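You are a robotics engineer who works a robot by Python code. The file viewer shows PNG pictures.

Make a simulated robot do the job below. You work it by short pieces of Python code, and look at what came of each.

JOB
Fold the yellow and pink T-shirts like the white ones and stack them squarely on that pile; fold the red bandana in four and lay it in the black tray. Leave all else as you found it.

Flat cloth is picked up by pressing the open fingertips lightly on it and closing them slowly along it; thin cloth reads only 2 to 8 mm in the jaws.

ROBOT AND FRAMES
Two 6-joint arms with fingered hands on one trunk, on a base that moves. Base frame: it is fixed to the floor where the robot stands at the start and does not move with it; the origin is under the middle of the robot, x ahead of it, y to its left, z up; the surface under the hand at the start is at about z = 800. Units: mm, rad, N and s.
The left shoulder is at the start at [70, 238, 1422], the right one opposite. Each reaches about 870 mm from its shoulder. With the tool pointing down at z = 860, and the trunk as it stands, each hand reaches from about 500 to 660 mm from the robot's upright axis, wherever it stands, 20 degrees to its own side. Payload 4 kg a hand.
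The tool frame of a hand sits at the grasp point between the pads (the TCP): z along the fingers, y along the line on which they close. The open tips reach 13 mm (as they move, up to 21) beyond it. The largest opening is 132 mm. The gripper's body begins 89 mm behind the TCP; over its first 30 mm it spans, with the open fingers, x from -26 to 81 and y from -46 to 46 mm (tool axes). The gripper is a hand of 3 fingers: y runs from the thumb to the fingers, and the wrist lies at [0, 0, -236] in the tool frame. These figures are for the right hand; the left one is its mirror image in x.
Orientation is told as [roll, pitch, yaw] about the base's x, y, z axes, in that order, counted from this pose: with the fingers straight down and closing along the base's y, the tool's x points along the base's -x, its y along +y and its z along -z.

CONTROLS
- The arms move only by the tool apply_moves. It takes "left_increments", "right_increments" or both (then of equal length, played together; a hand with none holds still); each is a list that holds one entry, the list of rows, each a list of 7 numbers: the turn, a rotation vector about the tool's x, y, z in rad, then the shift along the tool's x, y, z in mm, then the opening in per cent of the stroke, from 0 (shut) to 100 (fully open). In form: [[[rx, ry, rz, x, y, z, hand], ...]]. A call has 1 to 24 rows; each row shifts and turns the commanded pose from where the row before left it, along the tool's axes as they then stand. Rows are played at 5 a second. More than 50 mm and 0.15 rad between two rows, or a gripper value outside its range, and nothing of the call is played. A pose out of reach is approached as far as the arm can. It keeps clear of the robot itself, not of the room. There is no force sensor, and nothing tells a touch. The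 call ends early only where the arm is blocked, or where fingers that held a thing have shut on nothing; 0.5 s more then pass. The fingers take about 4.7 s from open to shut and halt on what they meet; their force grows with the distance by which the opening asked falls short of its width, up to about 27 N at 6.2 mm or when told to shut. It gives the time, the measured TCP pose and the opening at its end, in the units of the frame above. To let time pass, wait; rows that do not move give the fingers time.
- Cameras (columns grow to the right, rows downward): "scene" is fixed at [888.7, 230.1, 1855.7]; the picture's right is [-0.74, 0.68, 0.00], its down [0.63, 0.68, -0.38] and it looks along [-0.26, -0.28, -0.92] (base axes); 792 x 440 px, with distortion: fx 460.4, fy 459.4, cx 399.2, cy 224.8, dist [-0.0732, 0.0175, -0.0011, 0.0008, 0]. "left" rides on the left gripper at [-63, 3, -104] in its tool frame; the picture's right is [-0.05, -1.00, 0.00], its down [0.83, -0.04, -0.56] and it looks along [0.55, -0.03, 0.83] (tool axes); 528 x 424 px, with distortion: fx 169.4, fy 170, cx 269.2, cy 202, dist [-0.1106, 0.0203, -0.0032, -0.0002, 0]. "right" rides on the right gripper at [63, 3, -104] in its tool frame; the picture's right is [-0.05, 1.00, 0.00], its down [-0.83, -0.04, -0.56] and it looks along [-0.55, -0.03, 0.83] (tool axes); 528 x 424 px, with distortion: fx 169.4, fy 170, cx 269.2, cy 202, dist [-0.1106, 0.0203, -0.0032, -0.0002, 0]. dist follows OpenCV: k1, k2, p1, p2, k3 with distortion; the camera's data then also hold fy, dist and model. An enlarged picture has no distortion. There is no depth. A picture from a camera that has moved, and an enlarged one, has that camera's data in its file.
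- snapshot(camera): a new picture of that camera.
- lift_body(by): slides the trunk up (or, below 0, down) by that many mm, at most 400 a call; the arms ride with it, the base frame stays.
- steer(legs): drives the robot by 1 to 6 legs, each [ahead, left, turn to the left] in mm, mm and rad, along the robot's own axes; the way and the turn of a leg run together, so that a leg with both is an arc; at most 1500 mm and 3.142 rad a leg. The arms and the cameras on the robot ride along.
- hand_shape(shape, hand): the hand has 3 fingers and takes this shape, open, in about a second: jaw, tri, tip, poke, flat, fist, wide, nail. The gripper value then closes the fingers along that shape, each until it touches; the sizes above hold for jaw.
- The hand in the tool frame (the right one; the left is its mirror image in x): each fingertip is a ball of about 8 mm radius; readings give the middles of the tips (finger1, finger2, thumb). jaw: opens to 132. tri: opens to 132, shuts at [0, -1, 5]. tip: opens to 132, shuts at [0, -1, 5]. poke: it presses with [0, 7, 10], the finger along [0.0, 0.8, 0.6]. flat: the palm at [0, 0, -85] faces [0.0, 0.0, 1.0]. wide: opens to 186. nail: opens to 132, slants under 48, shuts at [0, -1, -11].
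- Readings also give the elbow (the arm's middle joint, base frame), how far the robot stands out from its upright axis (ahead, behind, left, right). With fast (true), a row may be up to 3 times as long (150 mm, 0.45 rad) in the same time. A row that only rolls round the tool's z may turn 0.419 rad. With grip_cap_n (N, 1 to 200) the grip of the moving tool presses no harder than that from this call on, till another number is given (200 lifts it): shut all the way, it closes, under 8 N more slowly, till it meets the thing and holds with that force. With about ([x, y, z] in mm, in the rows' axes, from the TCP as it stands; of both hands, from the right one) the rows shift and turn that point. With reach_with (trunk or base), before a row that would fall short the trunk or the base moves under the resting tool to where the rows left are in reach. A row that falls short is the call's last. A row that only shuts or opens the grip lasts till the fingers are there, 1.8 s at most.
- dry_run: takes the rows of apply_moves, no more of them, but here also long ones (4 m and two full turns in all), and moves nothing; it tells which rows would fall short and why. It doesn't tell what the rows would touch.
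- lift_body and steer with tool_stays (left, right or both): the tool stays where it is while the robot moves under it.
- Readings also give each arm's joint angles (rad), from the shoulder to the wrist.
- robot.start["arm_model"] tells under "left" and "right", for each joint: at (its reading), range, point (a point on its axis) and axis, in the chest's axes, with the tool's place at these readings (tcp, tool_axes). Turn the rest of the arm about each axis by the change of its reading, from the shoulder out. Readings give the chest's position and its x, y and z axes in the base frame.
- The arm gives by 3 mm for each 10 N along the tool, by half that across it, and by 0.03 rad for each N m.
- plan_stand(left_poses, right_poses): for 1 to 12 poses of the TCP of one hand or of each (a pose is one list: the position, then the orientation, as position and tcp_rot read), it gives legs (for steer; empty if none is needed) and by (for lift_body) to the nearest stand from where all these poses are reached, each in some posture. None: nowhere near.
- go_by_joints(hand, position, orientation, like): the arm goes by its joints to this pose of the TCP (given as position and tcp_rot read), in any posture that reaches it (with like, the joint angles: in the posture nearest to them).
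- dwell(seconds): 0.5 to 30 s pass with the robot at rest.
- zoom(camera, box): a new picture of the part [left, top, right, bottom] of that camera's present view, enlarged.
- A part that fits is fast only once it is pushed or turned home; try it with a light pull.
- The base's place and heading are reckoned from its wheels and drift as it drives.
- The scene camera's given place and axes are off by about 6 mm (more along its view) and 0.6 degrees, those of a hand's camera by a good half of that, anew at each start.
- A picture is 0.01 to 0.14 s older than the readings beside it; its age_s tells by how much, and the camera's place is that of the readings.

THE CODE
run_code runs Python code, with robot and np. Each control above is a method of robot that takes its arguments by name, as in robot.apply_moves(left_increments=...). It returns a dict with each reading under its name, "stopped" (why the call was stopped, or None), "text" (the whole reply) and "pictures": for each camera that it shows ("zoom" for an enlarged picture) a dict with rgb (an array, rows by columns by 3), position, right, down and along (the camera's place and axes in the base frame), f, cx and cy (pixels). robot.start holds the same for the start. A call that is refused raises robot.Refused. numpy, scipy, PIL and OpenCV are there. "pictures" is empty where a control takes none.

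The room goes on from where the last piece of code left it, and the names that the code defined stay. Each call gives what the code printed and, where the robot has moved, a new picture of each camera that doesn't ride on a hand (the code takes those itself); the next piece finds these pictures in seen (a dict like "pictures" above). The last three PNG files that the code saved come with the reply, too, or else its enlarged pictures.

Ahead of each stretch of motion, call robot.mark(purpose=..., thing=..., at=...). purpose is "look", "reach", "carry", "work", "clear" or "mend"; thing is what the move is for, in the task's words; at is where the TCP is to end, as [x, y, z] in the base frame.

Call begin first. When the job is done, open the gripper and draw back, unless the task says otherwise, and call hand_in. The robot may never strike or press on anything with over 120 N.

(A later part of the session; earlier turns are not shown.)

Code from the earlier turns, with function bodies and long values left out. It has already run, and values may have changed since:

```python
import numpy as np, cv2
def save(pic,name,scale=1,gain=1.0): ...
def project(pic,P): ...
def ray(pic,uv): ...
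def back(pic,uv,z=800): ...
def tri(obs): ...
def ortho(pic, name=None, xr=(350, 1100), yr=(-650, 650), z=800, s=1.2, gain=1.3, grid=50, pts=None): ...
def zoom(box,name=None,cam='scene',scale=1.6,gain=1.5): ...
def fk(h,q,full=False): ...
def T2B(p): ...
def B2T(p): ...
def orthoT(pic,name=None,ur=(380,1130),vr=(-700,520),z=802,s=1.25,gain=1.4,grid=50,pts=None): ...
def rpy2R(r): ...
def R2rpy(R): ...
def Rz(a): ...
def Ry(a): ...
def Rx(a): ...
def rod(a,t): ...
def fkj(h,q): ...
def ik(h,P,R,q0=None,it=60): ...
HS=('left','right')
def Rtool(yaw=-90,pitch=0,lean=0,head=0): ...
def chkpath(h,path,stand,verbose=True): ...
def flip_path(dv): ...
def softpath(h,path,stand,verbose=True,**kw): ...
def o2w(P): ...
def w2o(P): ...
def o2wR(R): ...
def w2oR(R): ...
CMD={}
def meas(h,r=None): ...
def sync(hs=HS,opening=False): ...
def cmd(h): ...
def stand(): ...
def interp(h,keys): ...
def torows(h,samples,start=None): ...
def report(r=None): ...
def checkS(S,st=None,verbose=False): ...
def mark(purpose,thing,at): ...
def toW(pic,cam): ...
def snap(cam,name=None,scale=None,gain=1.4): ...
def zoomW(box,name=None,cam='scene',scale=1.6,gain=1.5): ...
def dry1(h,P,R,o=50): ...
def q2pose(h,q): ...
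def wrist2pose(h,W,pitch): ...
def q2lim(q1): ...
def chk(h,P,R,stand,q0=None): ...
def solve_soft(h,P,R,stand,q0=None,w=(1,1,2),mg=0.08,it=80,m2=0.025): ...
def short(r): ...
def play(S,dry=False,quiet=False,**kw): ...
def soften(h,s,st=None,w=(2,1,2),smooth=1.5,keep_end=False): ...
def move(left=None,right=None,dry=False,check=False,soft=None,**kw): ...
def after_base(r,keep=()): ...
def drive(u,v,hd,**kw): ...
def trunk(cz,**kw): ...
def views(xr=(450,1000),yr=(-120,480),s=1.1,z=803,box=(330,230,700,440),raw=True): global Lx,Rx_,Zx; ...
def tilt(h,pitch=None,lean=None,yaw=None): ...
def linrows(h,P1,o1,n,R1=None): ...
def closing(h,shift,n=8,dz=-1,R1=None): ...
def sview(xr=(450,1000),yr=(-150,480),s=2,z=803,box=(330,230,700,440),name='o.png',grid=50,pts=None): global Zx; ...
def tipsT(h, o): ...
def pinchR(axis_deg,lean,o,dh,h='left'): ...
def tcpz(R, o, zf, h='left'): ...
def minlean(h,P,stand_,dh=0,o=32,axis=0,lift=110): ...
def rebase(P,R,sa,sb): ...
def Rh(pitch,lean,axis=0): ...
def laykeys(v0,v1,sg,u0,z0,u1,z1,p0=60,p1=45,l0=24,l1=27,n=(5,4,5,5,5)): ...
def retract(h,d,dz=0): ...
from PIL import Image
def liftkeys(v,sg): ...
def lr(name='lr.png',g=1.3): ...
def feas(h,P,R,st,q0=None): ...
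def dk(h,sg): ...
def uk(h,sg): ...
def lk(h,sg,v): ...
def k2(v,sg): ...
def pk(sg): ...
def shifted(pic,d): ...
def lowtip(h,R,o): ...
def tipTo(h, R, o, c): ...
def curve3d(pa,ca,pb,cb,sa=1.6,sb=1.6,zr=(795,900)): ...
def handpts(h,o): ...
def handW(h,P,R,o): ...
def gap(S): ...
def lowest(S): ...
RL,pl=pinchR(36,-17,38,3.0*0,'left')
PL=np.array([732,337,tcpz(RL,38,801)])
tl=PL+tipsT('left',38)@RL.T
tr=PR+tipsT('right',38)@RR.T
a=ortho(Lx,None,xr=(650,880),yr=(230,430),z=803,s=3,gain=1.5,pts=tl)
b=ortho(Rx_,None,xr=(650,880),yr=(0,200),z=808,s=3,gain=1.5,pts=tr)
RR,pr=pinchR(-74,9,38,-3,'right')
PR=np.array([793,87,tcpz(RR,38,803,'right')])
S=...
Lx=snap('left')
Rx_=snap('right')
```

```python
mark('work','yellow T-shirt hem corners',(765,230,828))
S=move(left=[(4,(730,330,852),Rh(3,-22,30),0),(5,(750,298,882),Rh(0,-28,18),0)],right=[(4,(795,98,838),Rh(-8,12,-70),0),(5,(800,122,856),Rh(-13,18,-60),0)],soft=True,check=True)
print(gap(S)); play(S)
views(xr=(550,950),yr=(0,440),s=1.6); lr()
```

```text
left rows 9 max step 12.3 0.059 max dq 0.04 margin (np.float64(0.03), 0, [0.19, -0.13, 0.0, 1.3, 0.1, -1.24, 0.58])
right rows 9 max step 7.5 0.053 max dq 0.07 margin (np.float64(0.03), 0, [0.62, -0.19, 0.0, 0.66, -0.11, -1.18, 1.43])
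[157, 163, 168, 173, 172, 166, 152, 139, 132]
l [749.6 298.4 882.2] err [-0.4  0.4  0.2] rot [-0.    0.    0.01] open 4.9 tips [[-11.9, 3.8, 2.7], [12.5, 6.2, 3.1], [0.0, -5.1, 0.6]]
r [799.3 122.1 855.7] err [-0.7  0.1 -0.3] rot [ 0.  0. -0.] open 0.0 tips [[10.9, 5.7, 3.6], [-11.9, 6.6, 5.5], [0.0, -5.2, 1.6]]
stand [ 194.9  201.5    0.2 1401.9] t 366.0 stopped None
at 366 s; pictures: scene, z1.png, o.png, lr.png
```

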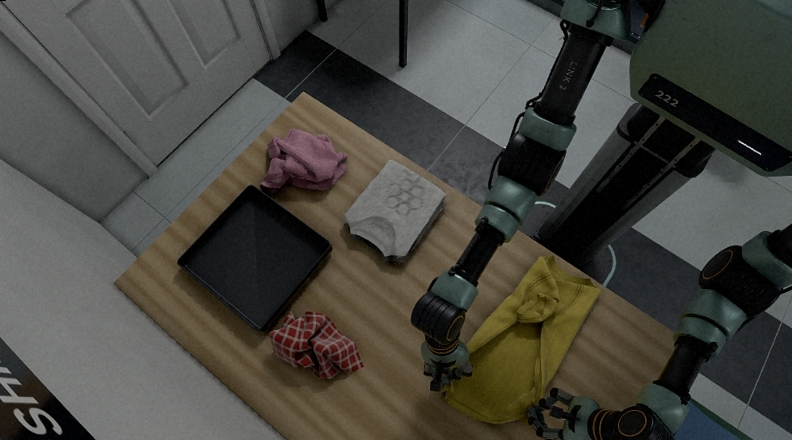

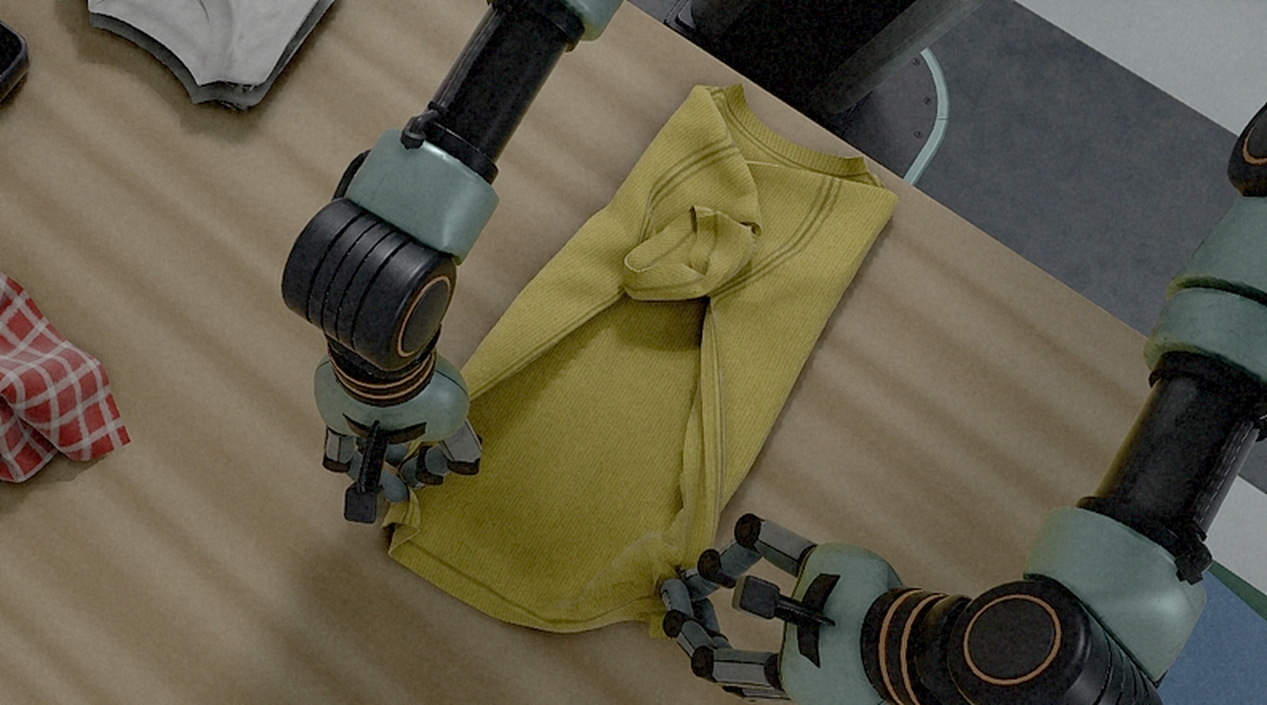

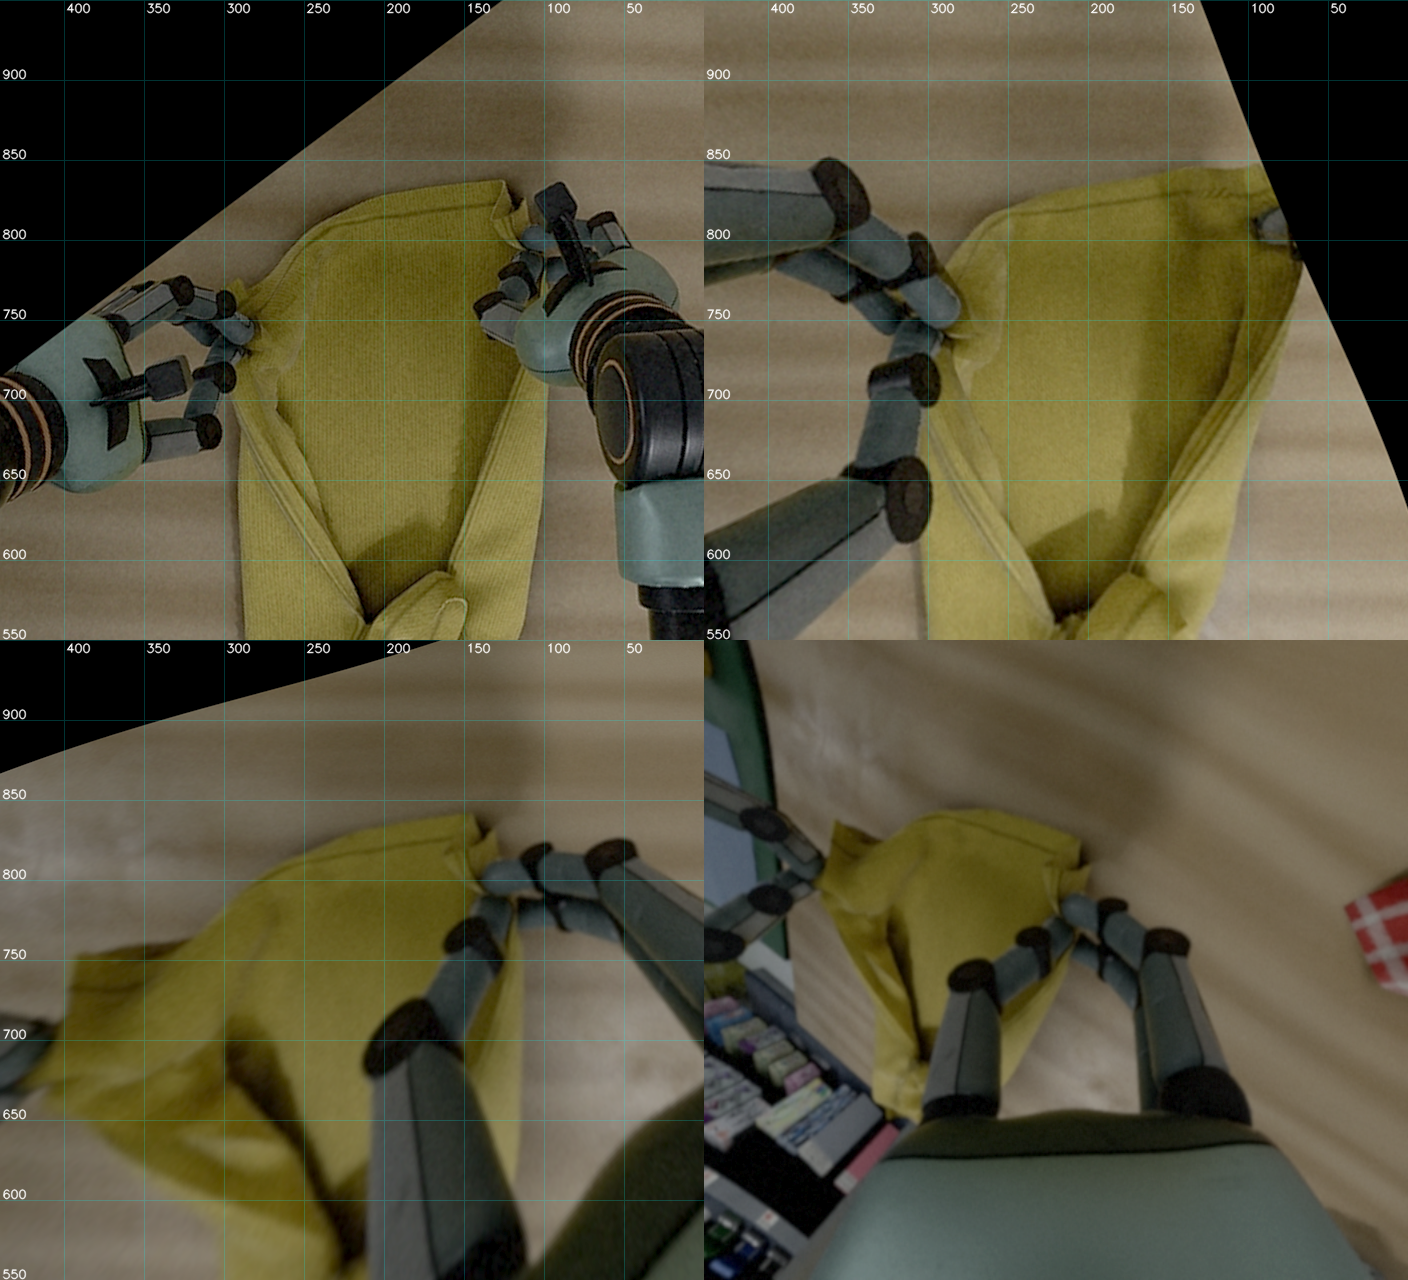

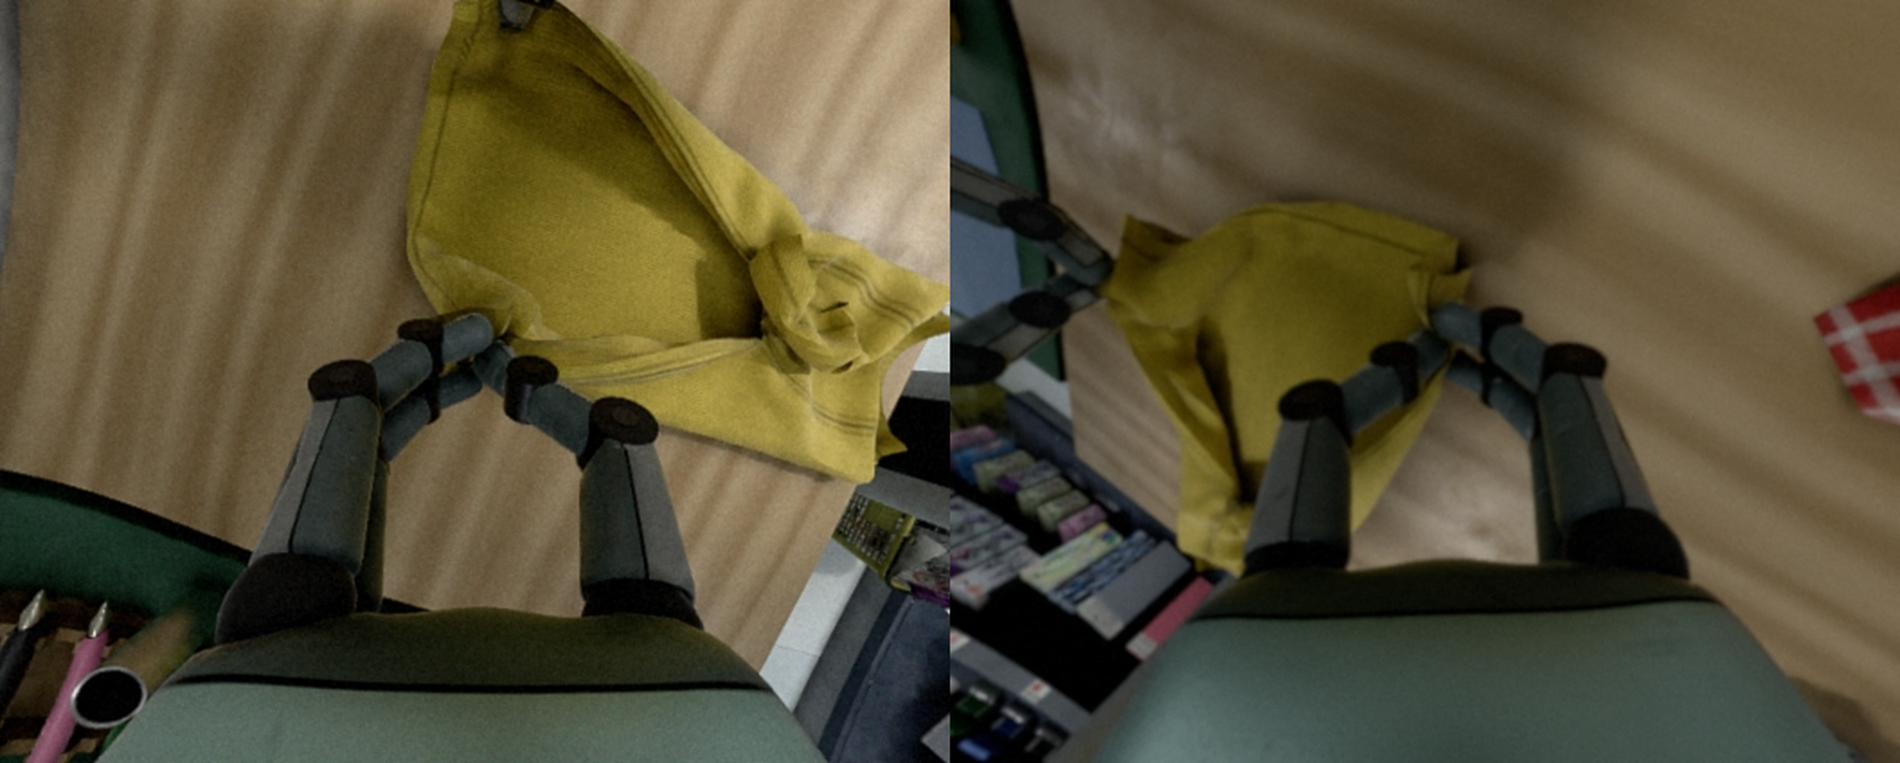

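```python
S=move(left=[(4,(766,262,870),Rh(0,-31,12),0),(5,(774,232,830),Rh(0,-33,8),0)],right=[(4,(806,152,850),Rh(-15,22,-55),0),(5,(809,174,827),Rh(-17,26,-52),0)],soft=True,check=True)
print(gap(S)); play(S)
views(xr=(550,950),yr=(0,440),s=1.6); lr()
```

```text
left rows 9 max step 12.4 0.035 max dq 0.1 margin (np.float64(0.06), 2, [0.42, -0.11, 0.0, 1.09, 0.42, -1.38, 0.22])
right rows 9 max step 9.4 0.031 max dq 0.07 margin (np.float64(0.06), 4, [0.6, -0.16, 0.0, 0.72, 0.33, -1.13, 0.97])
[120, 102, 83, 68, 56, 45, 35, 26, 22]
l [774.7 232.2 829.9] err [ 0.7  0.2 -0.1] rot [ 0. -0. -0.] open 4.1 tips [[-11.9, 3.8, 2.7], [12.5, 6.3, 3.4], [0.0, -5.1, 0.6]]
r [809.8 174.2 827.4] err [0.8 0.2 0.4] rot [-0. -0. -0.] open 0.0 tips [[10.9, 5.7, 3.6], [-11.9, 6.6, 5.5], [0.0, -5.2, 1.6]]
stand [ 194.9  201.6    0.2 1401.9] t 369.2 stopped None
at 369 s; pictures: scene, z1.png, o.png, lr.png
```

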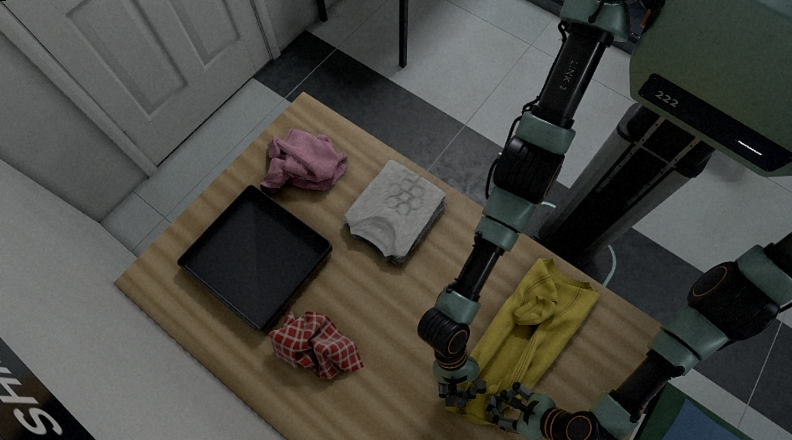

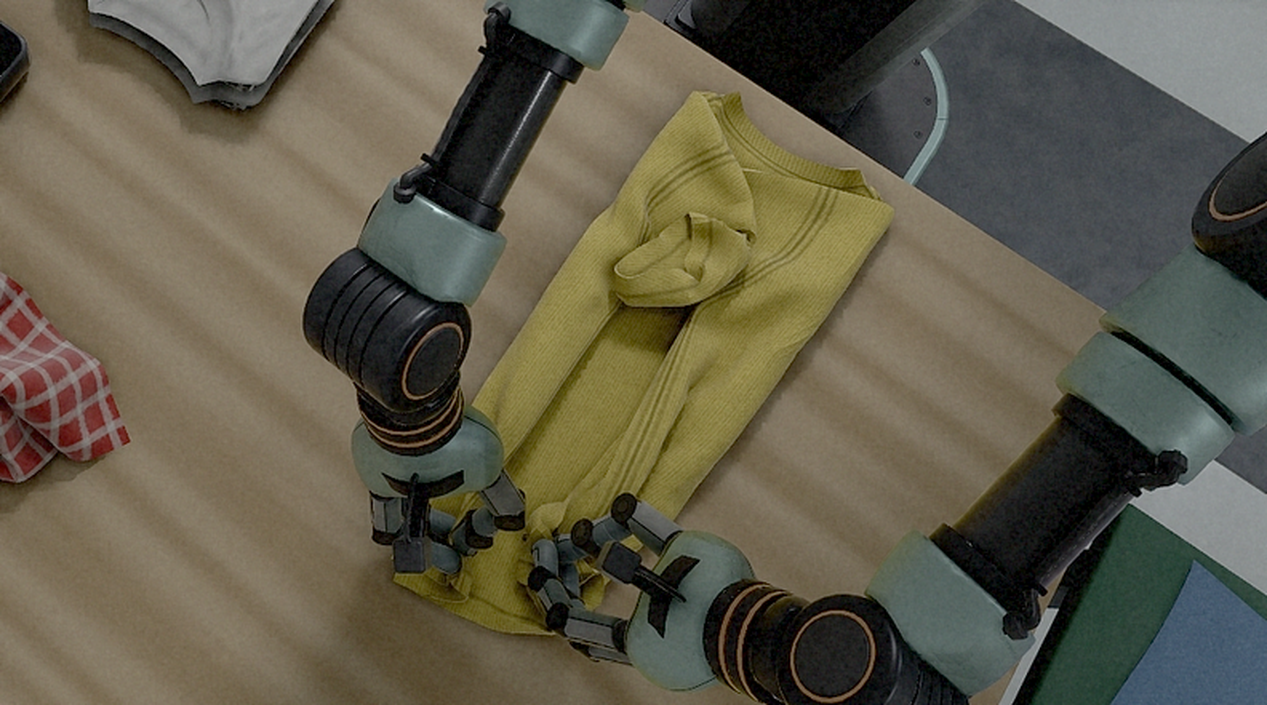

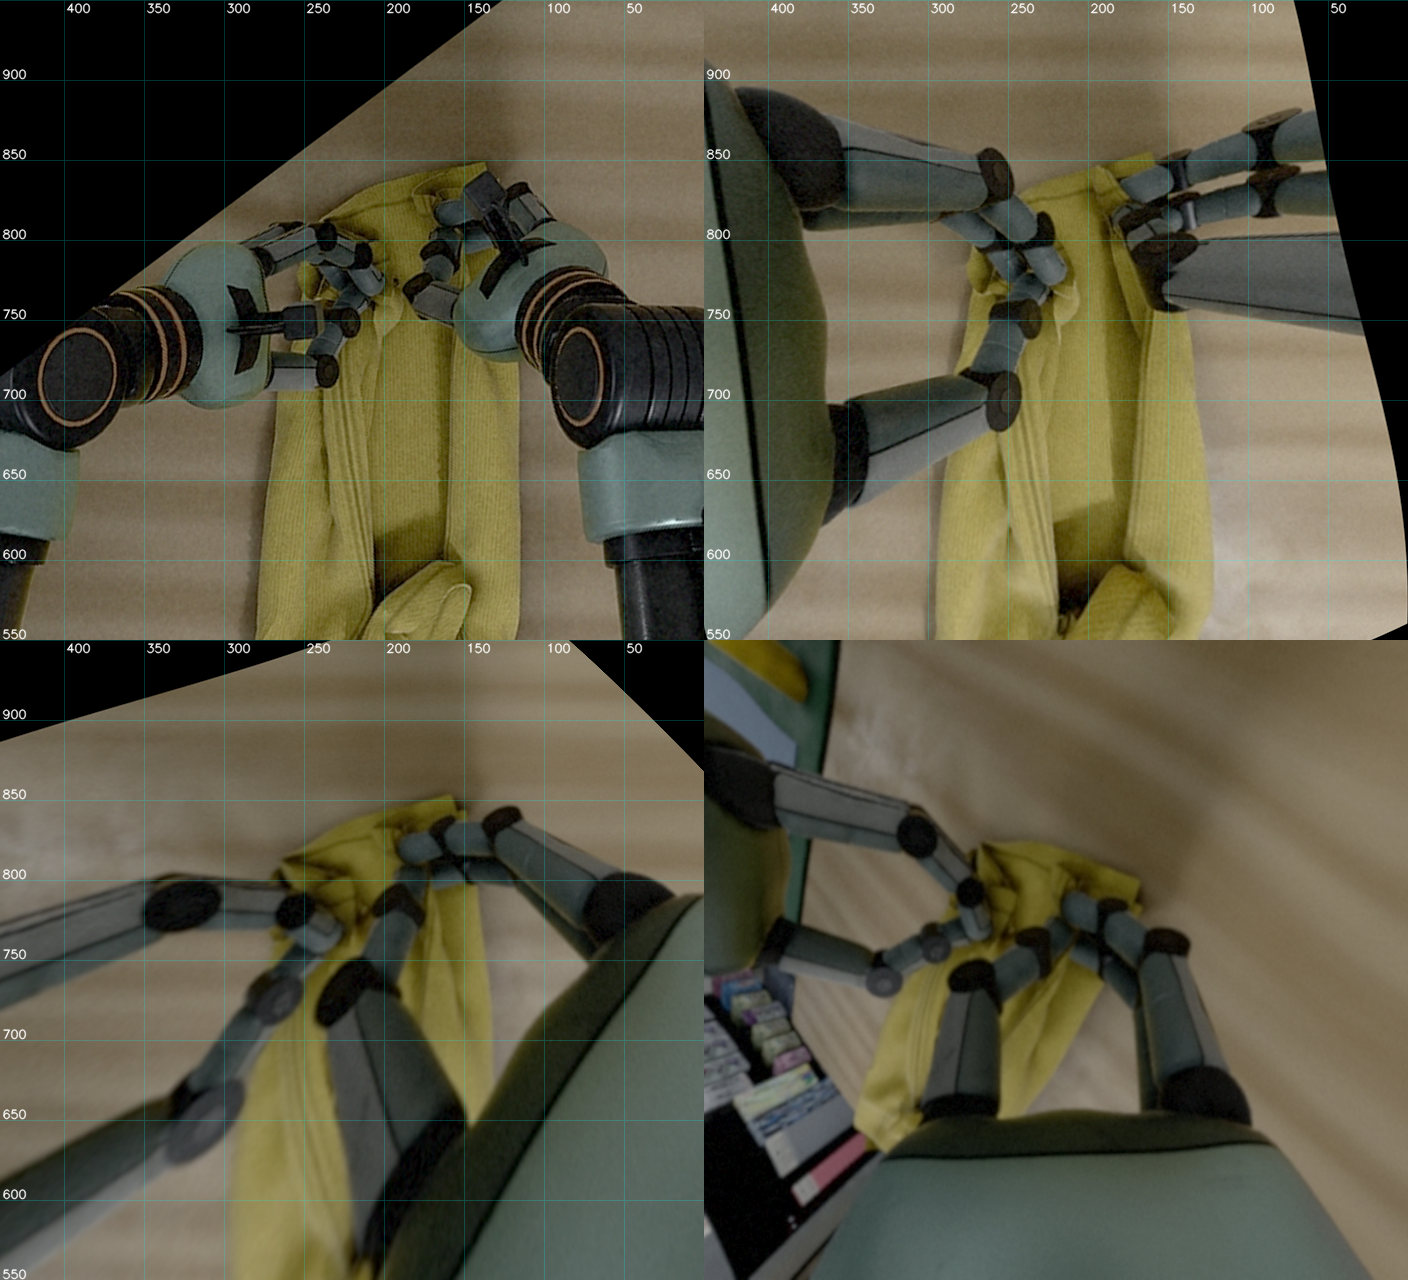

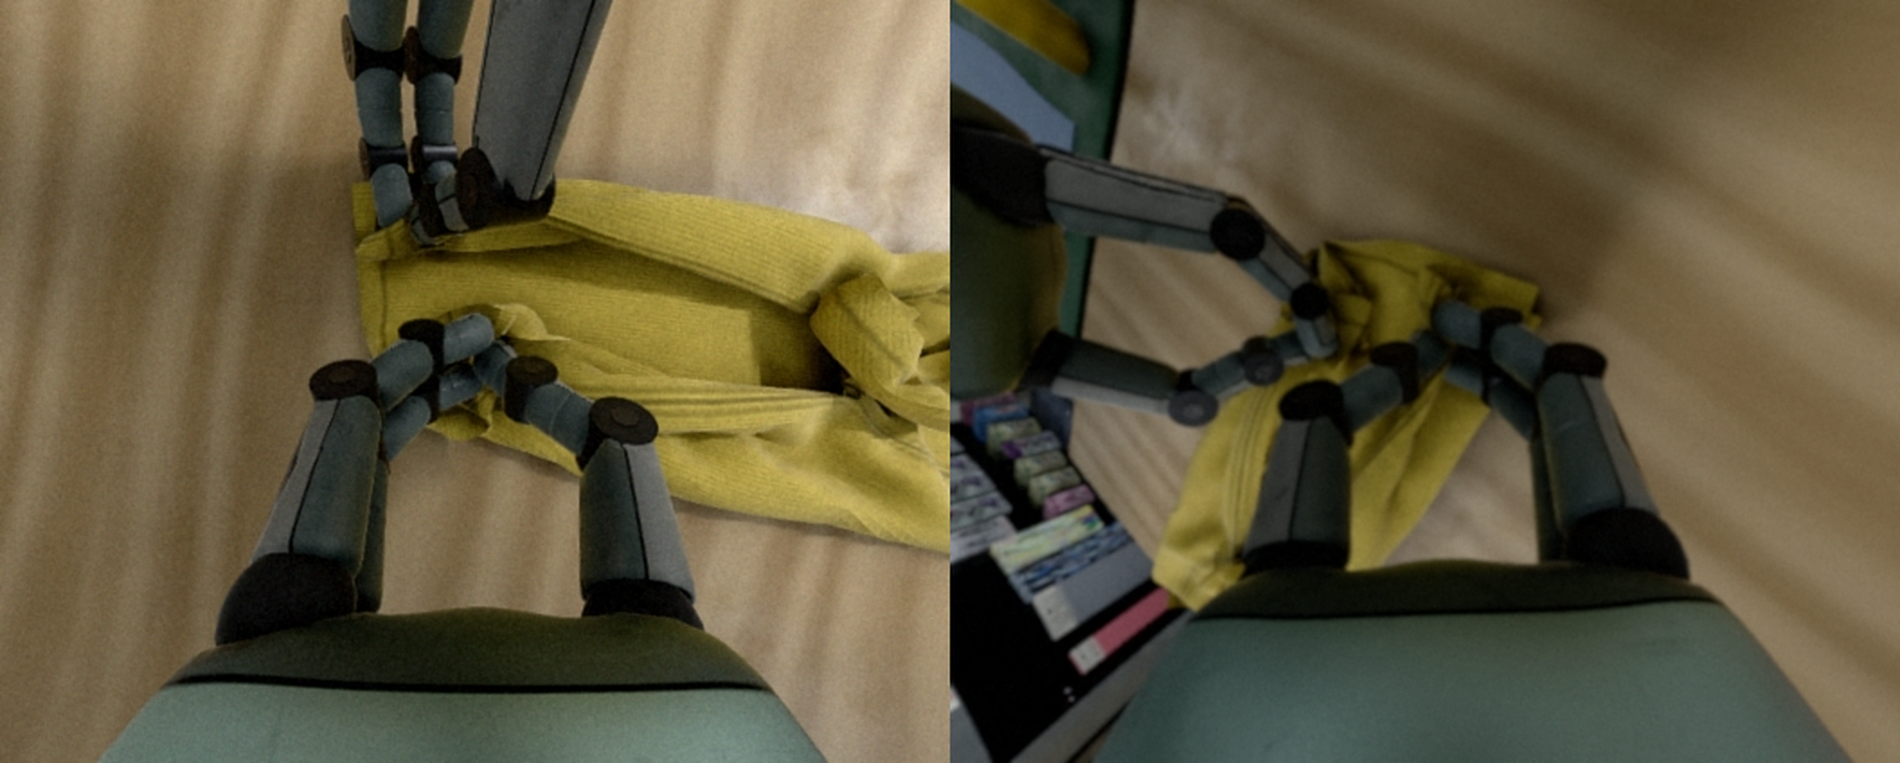

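```python
S=move(left=[(5,(775,252,822),Rh(0,-28,6),0)],right=[(5,(808,157,820),Rh(-15,24,-52),0)],soft=True,check=True)
print(gap(S),lowest(S)); play(S)
views(xr=(550,950),yr=(0,440),s=1.6); lr()
```

```text
left rows 5 max step 5.7 0.025 max dq 0.02 margin (np.float64(0.08), 0, [0.62, -0.14, 0.0, 0.61, 0.48, -1.15, 0.02])
right rows 5 max step 4.8 0.013 max dq 0.01 margin (np.float64(0.09), 1, [0.69, -0.15, 0.0, 0.48, 0.42, -0.98, 0.86])
[27, 35, 44, 52, 56] {'left': [810, 808, 807, 805, 804], 'right': [805, 804, 802, 801, 800]}
l [775.9 251.1 823.8] err [ 0.9 -0.9  1.8] rot [-0. -0.  0.] open 4.1 tips [[-11.9, 3.8, 2.7], [12.5, 6.3, 3.4], [0.0, -5.1, 0.6]]
r [807.2 157.3 821.5] err [-0.8  0.3  1.5] rot [ 0.  0. -0.] open 0.3 tips [[10.9, 5.7, 3.6], [-11.9, 6.2, 4.3], [0.0, -5.2, 1.6]]
stand [ 194.9  201.5    0.2 1402. ] t 370.8 stopped None
at 371 s; pictures: scene, z1.png, o.png, lr.png
```

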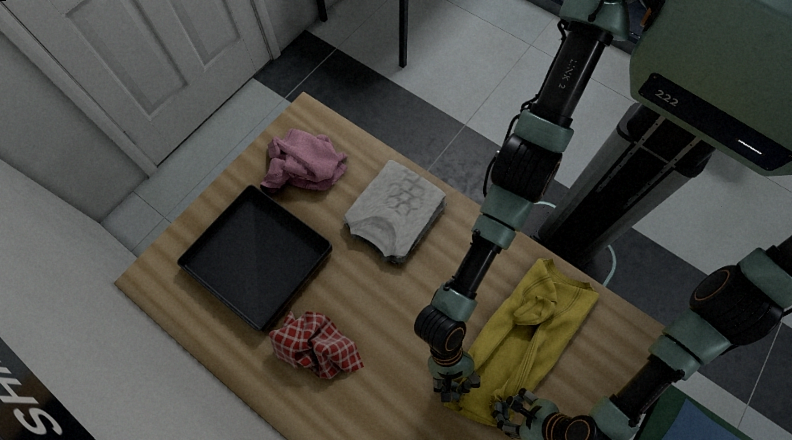

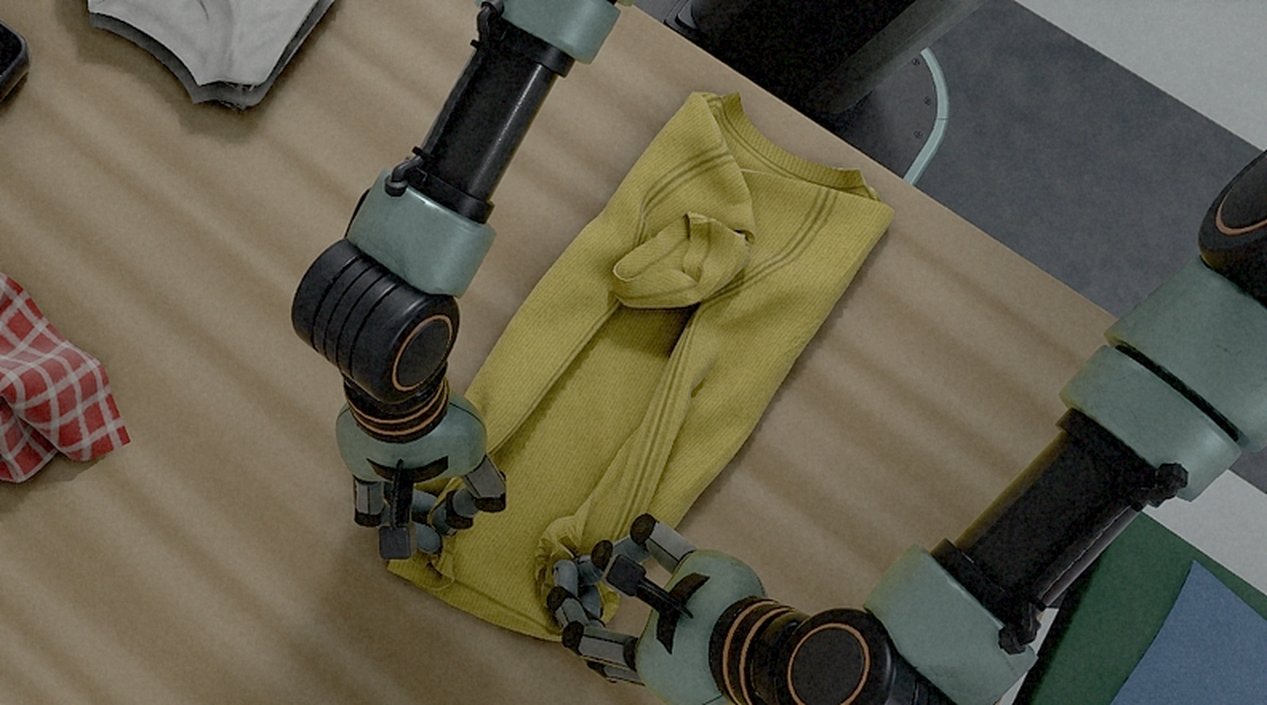

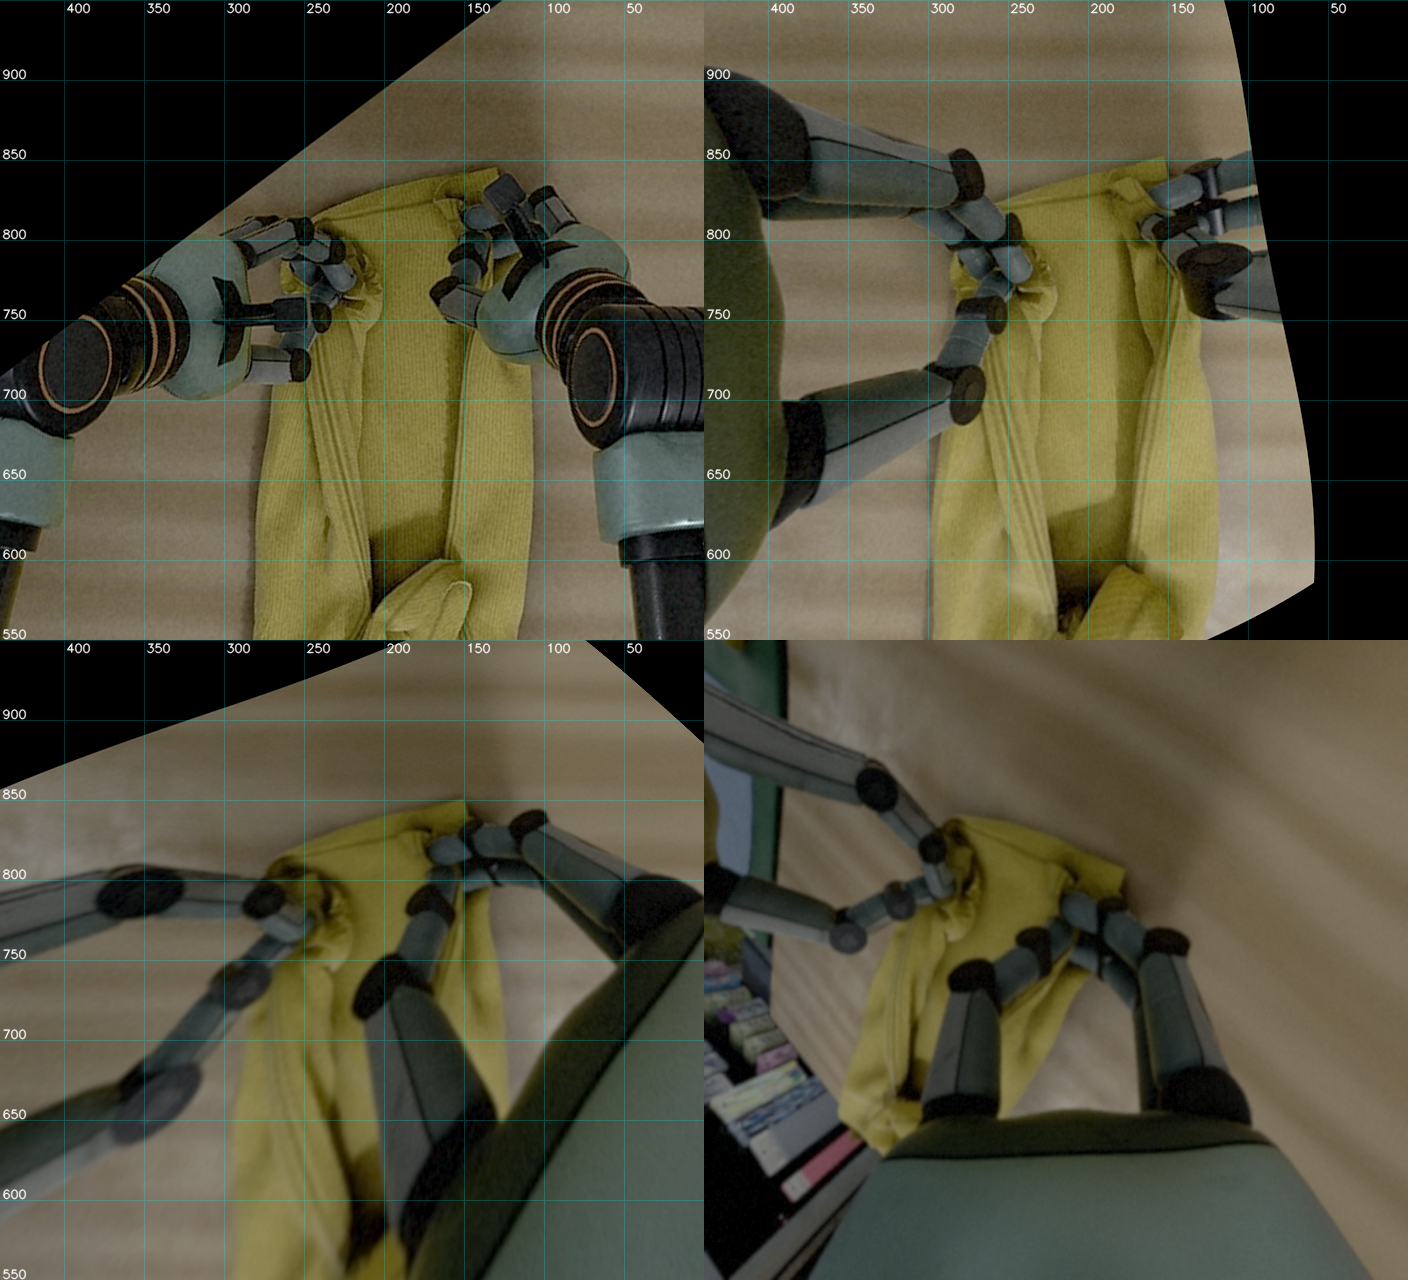

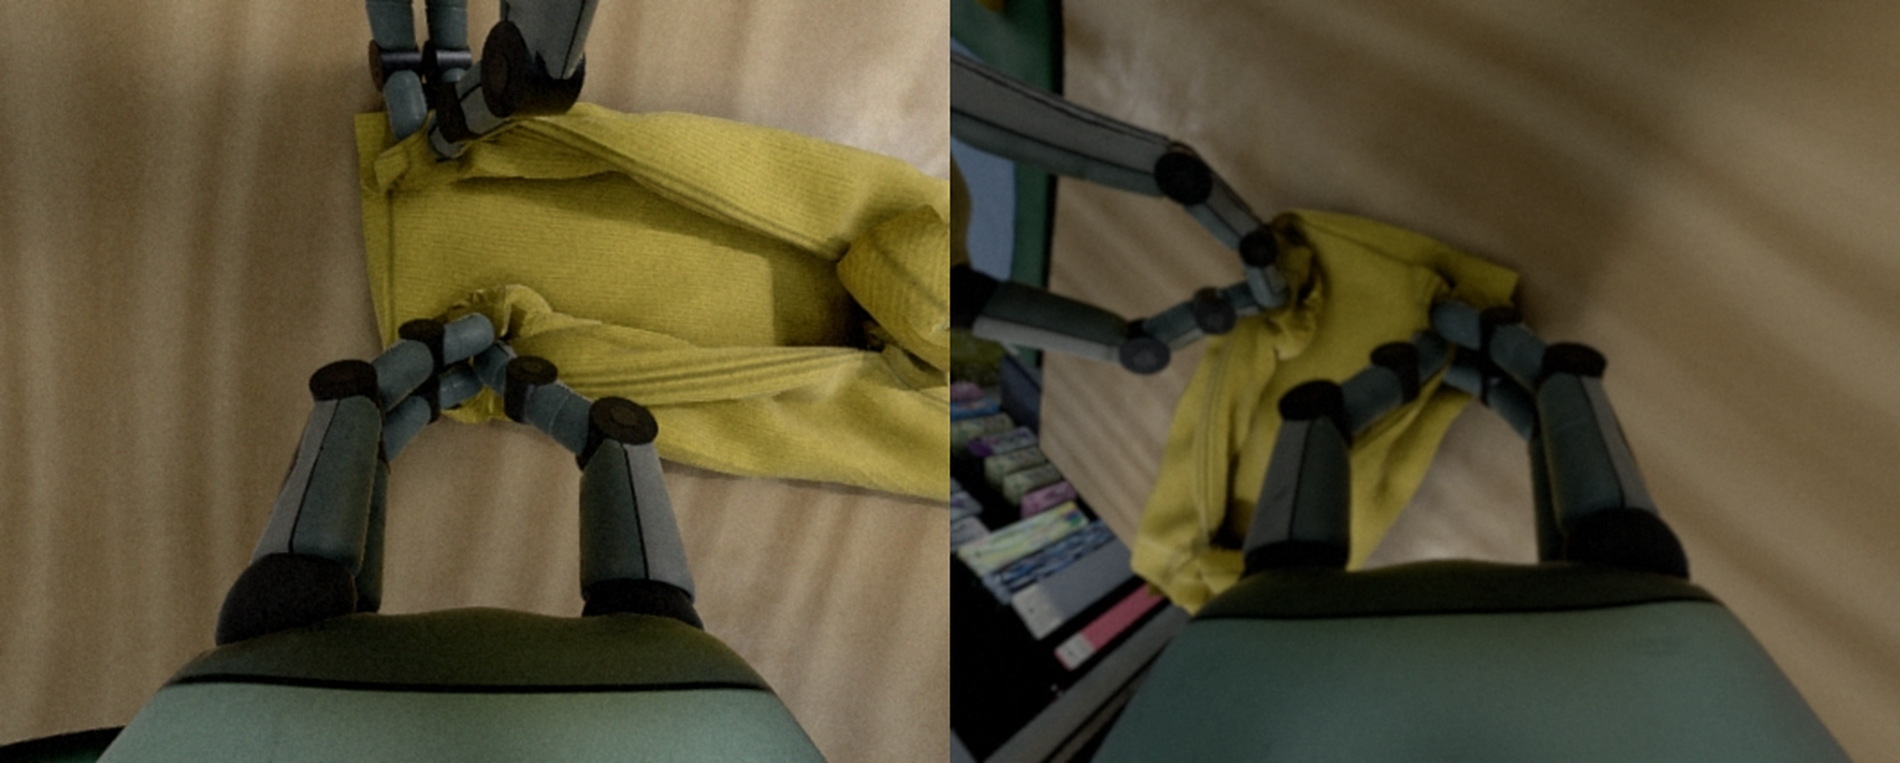

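```python
mark('clear','yellow T-shirt',(800,275,890))
S=move(left=[(4,(779,252,824),None,20),(3,(784,256,845),None,28),(5,(800,275,895),Rh(0,-28,2),32)],right=[(4,(810,157,823),None,16),(3,(810,153,845),None,24),(6,(812,140,895),Rh(-8,26,-30),32)],soft=True,check=True)
print(gap(S),lowest(S)); play(S)
views(xr=(400,950),yr=(0,440),s=1.5); lr()
```

```text
left rows 12 max step 13.7 0.02 max dq 0.06 margin (np.float64(0.1), 6, [0.64, -0.13, 0.0, 0.65, 0.4, -1.24, 0.05])
right rows 13 max step 10.6 0.093 max dq 0.08 margin (np.float64(0.07), 7, [0.61, -0.14, 0.0, 0.74, 0.35, -1.16, 0.9])
[56, 55, 54, 52, 52, 55, 58, 63, 72, 81, 90, 95, 94] {'left': [804, 805, 805, 806, 810, 818, 827, 837, 849, 861, 871, 877], 'right': [800, 800, 800, 801, 805, 813, 822, 830, 840, 851, 861, 869, 873]}
l [800.7 275.4 894.8] err [ 0.7  0.4 -0.2] rot [-0.  0.  0.] open 42.7 tips [[-12.1, 28.7, 5.1], [12.3, 28.6, 4.7], [0.1, -30.0, 4.6]]
r [811.4 139.8 895.9] err [-0.6 -0.2  0.9] rot [-0.  0.  0.] open 41.6 tips [[11.6, 29.4, 4.3], [-12.2, 28.7, 6.1], [-0.1, -29.1, 4.5]]
stand [ 194.9  201.6    0.2 1401.9] t 374.7 stopped None
at 375 s; pictures: scene, z1.png, o.png, lr.png
```

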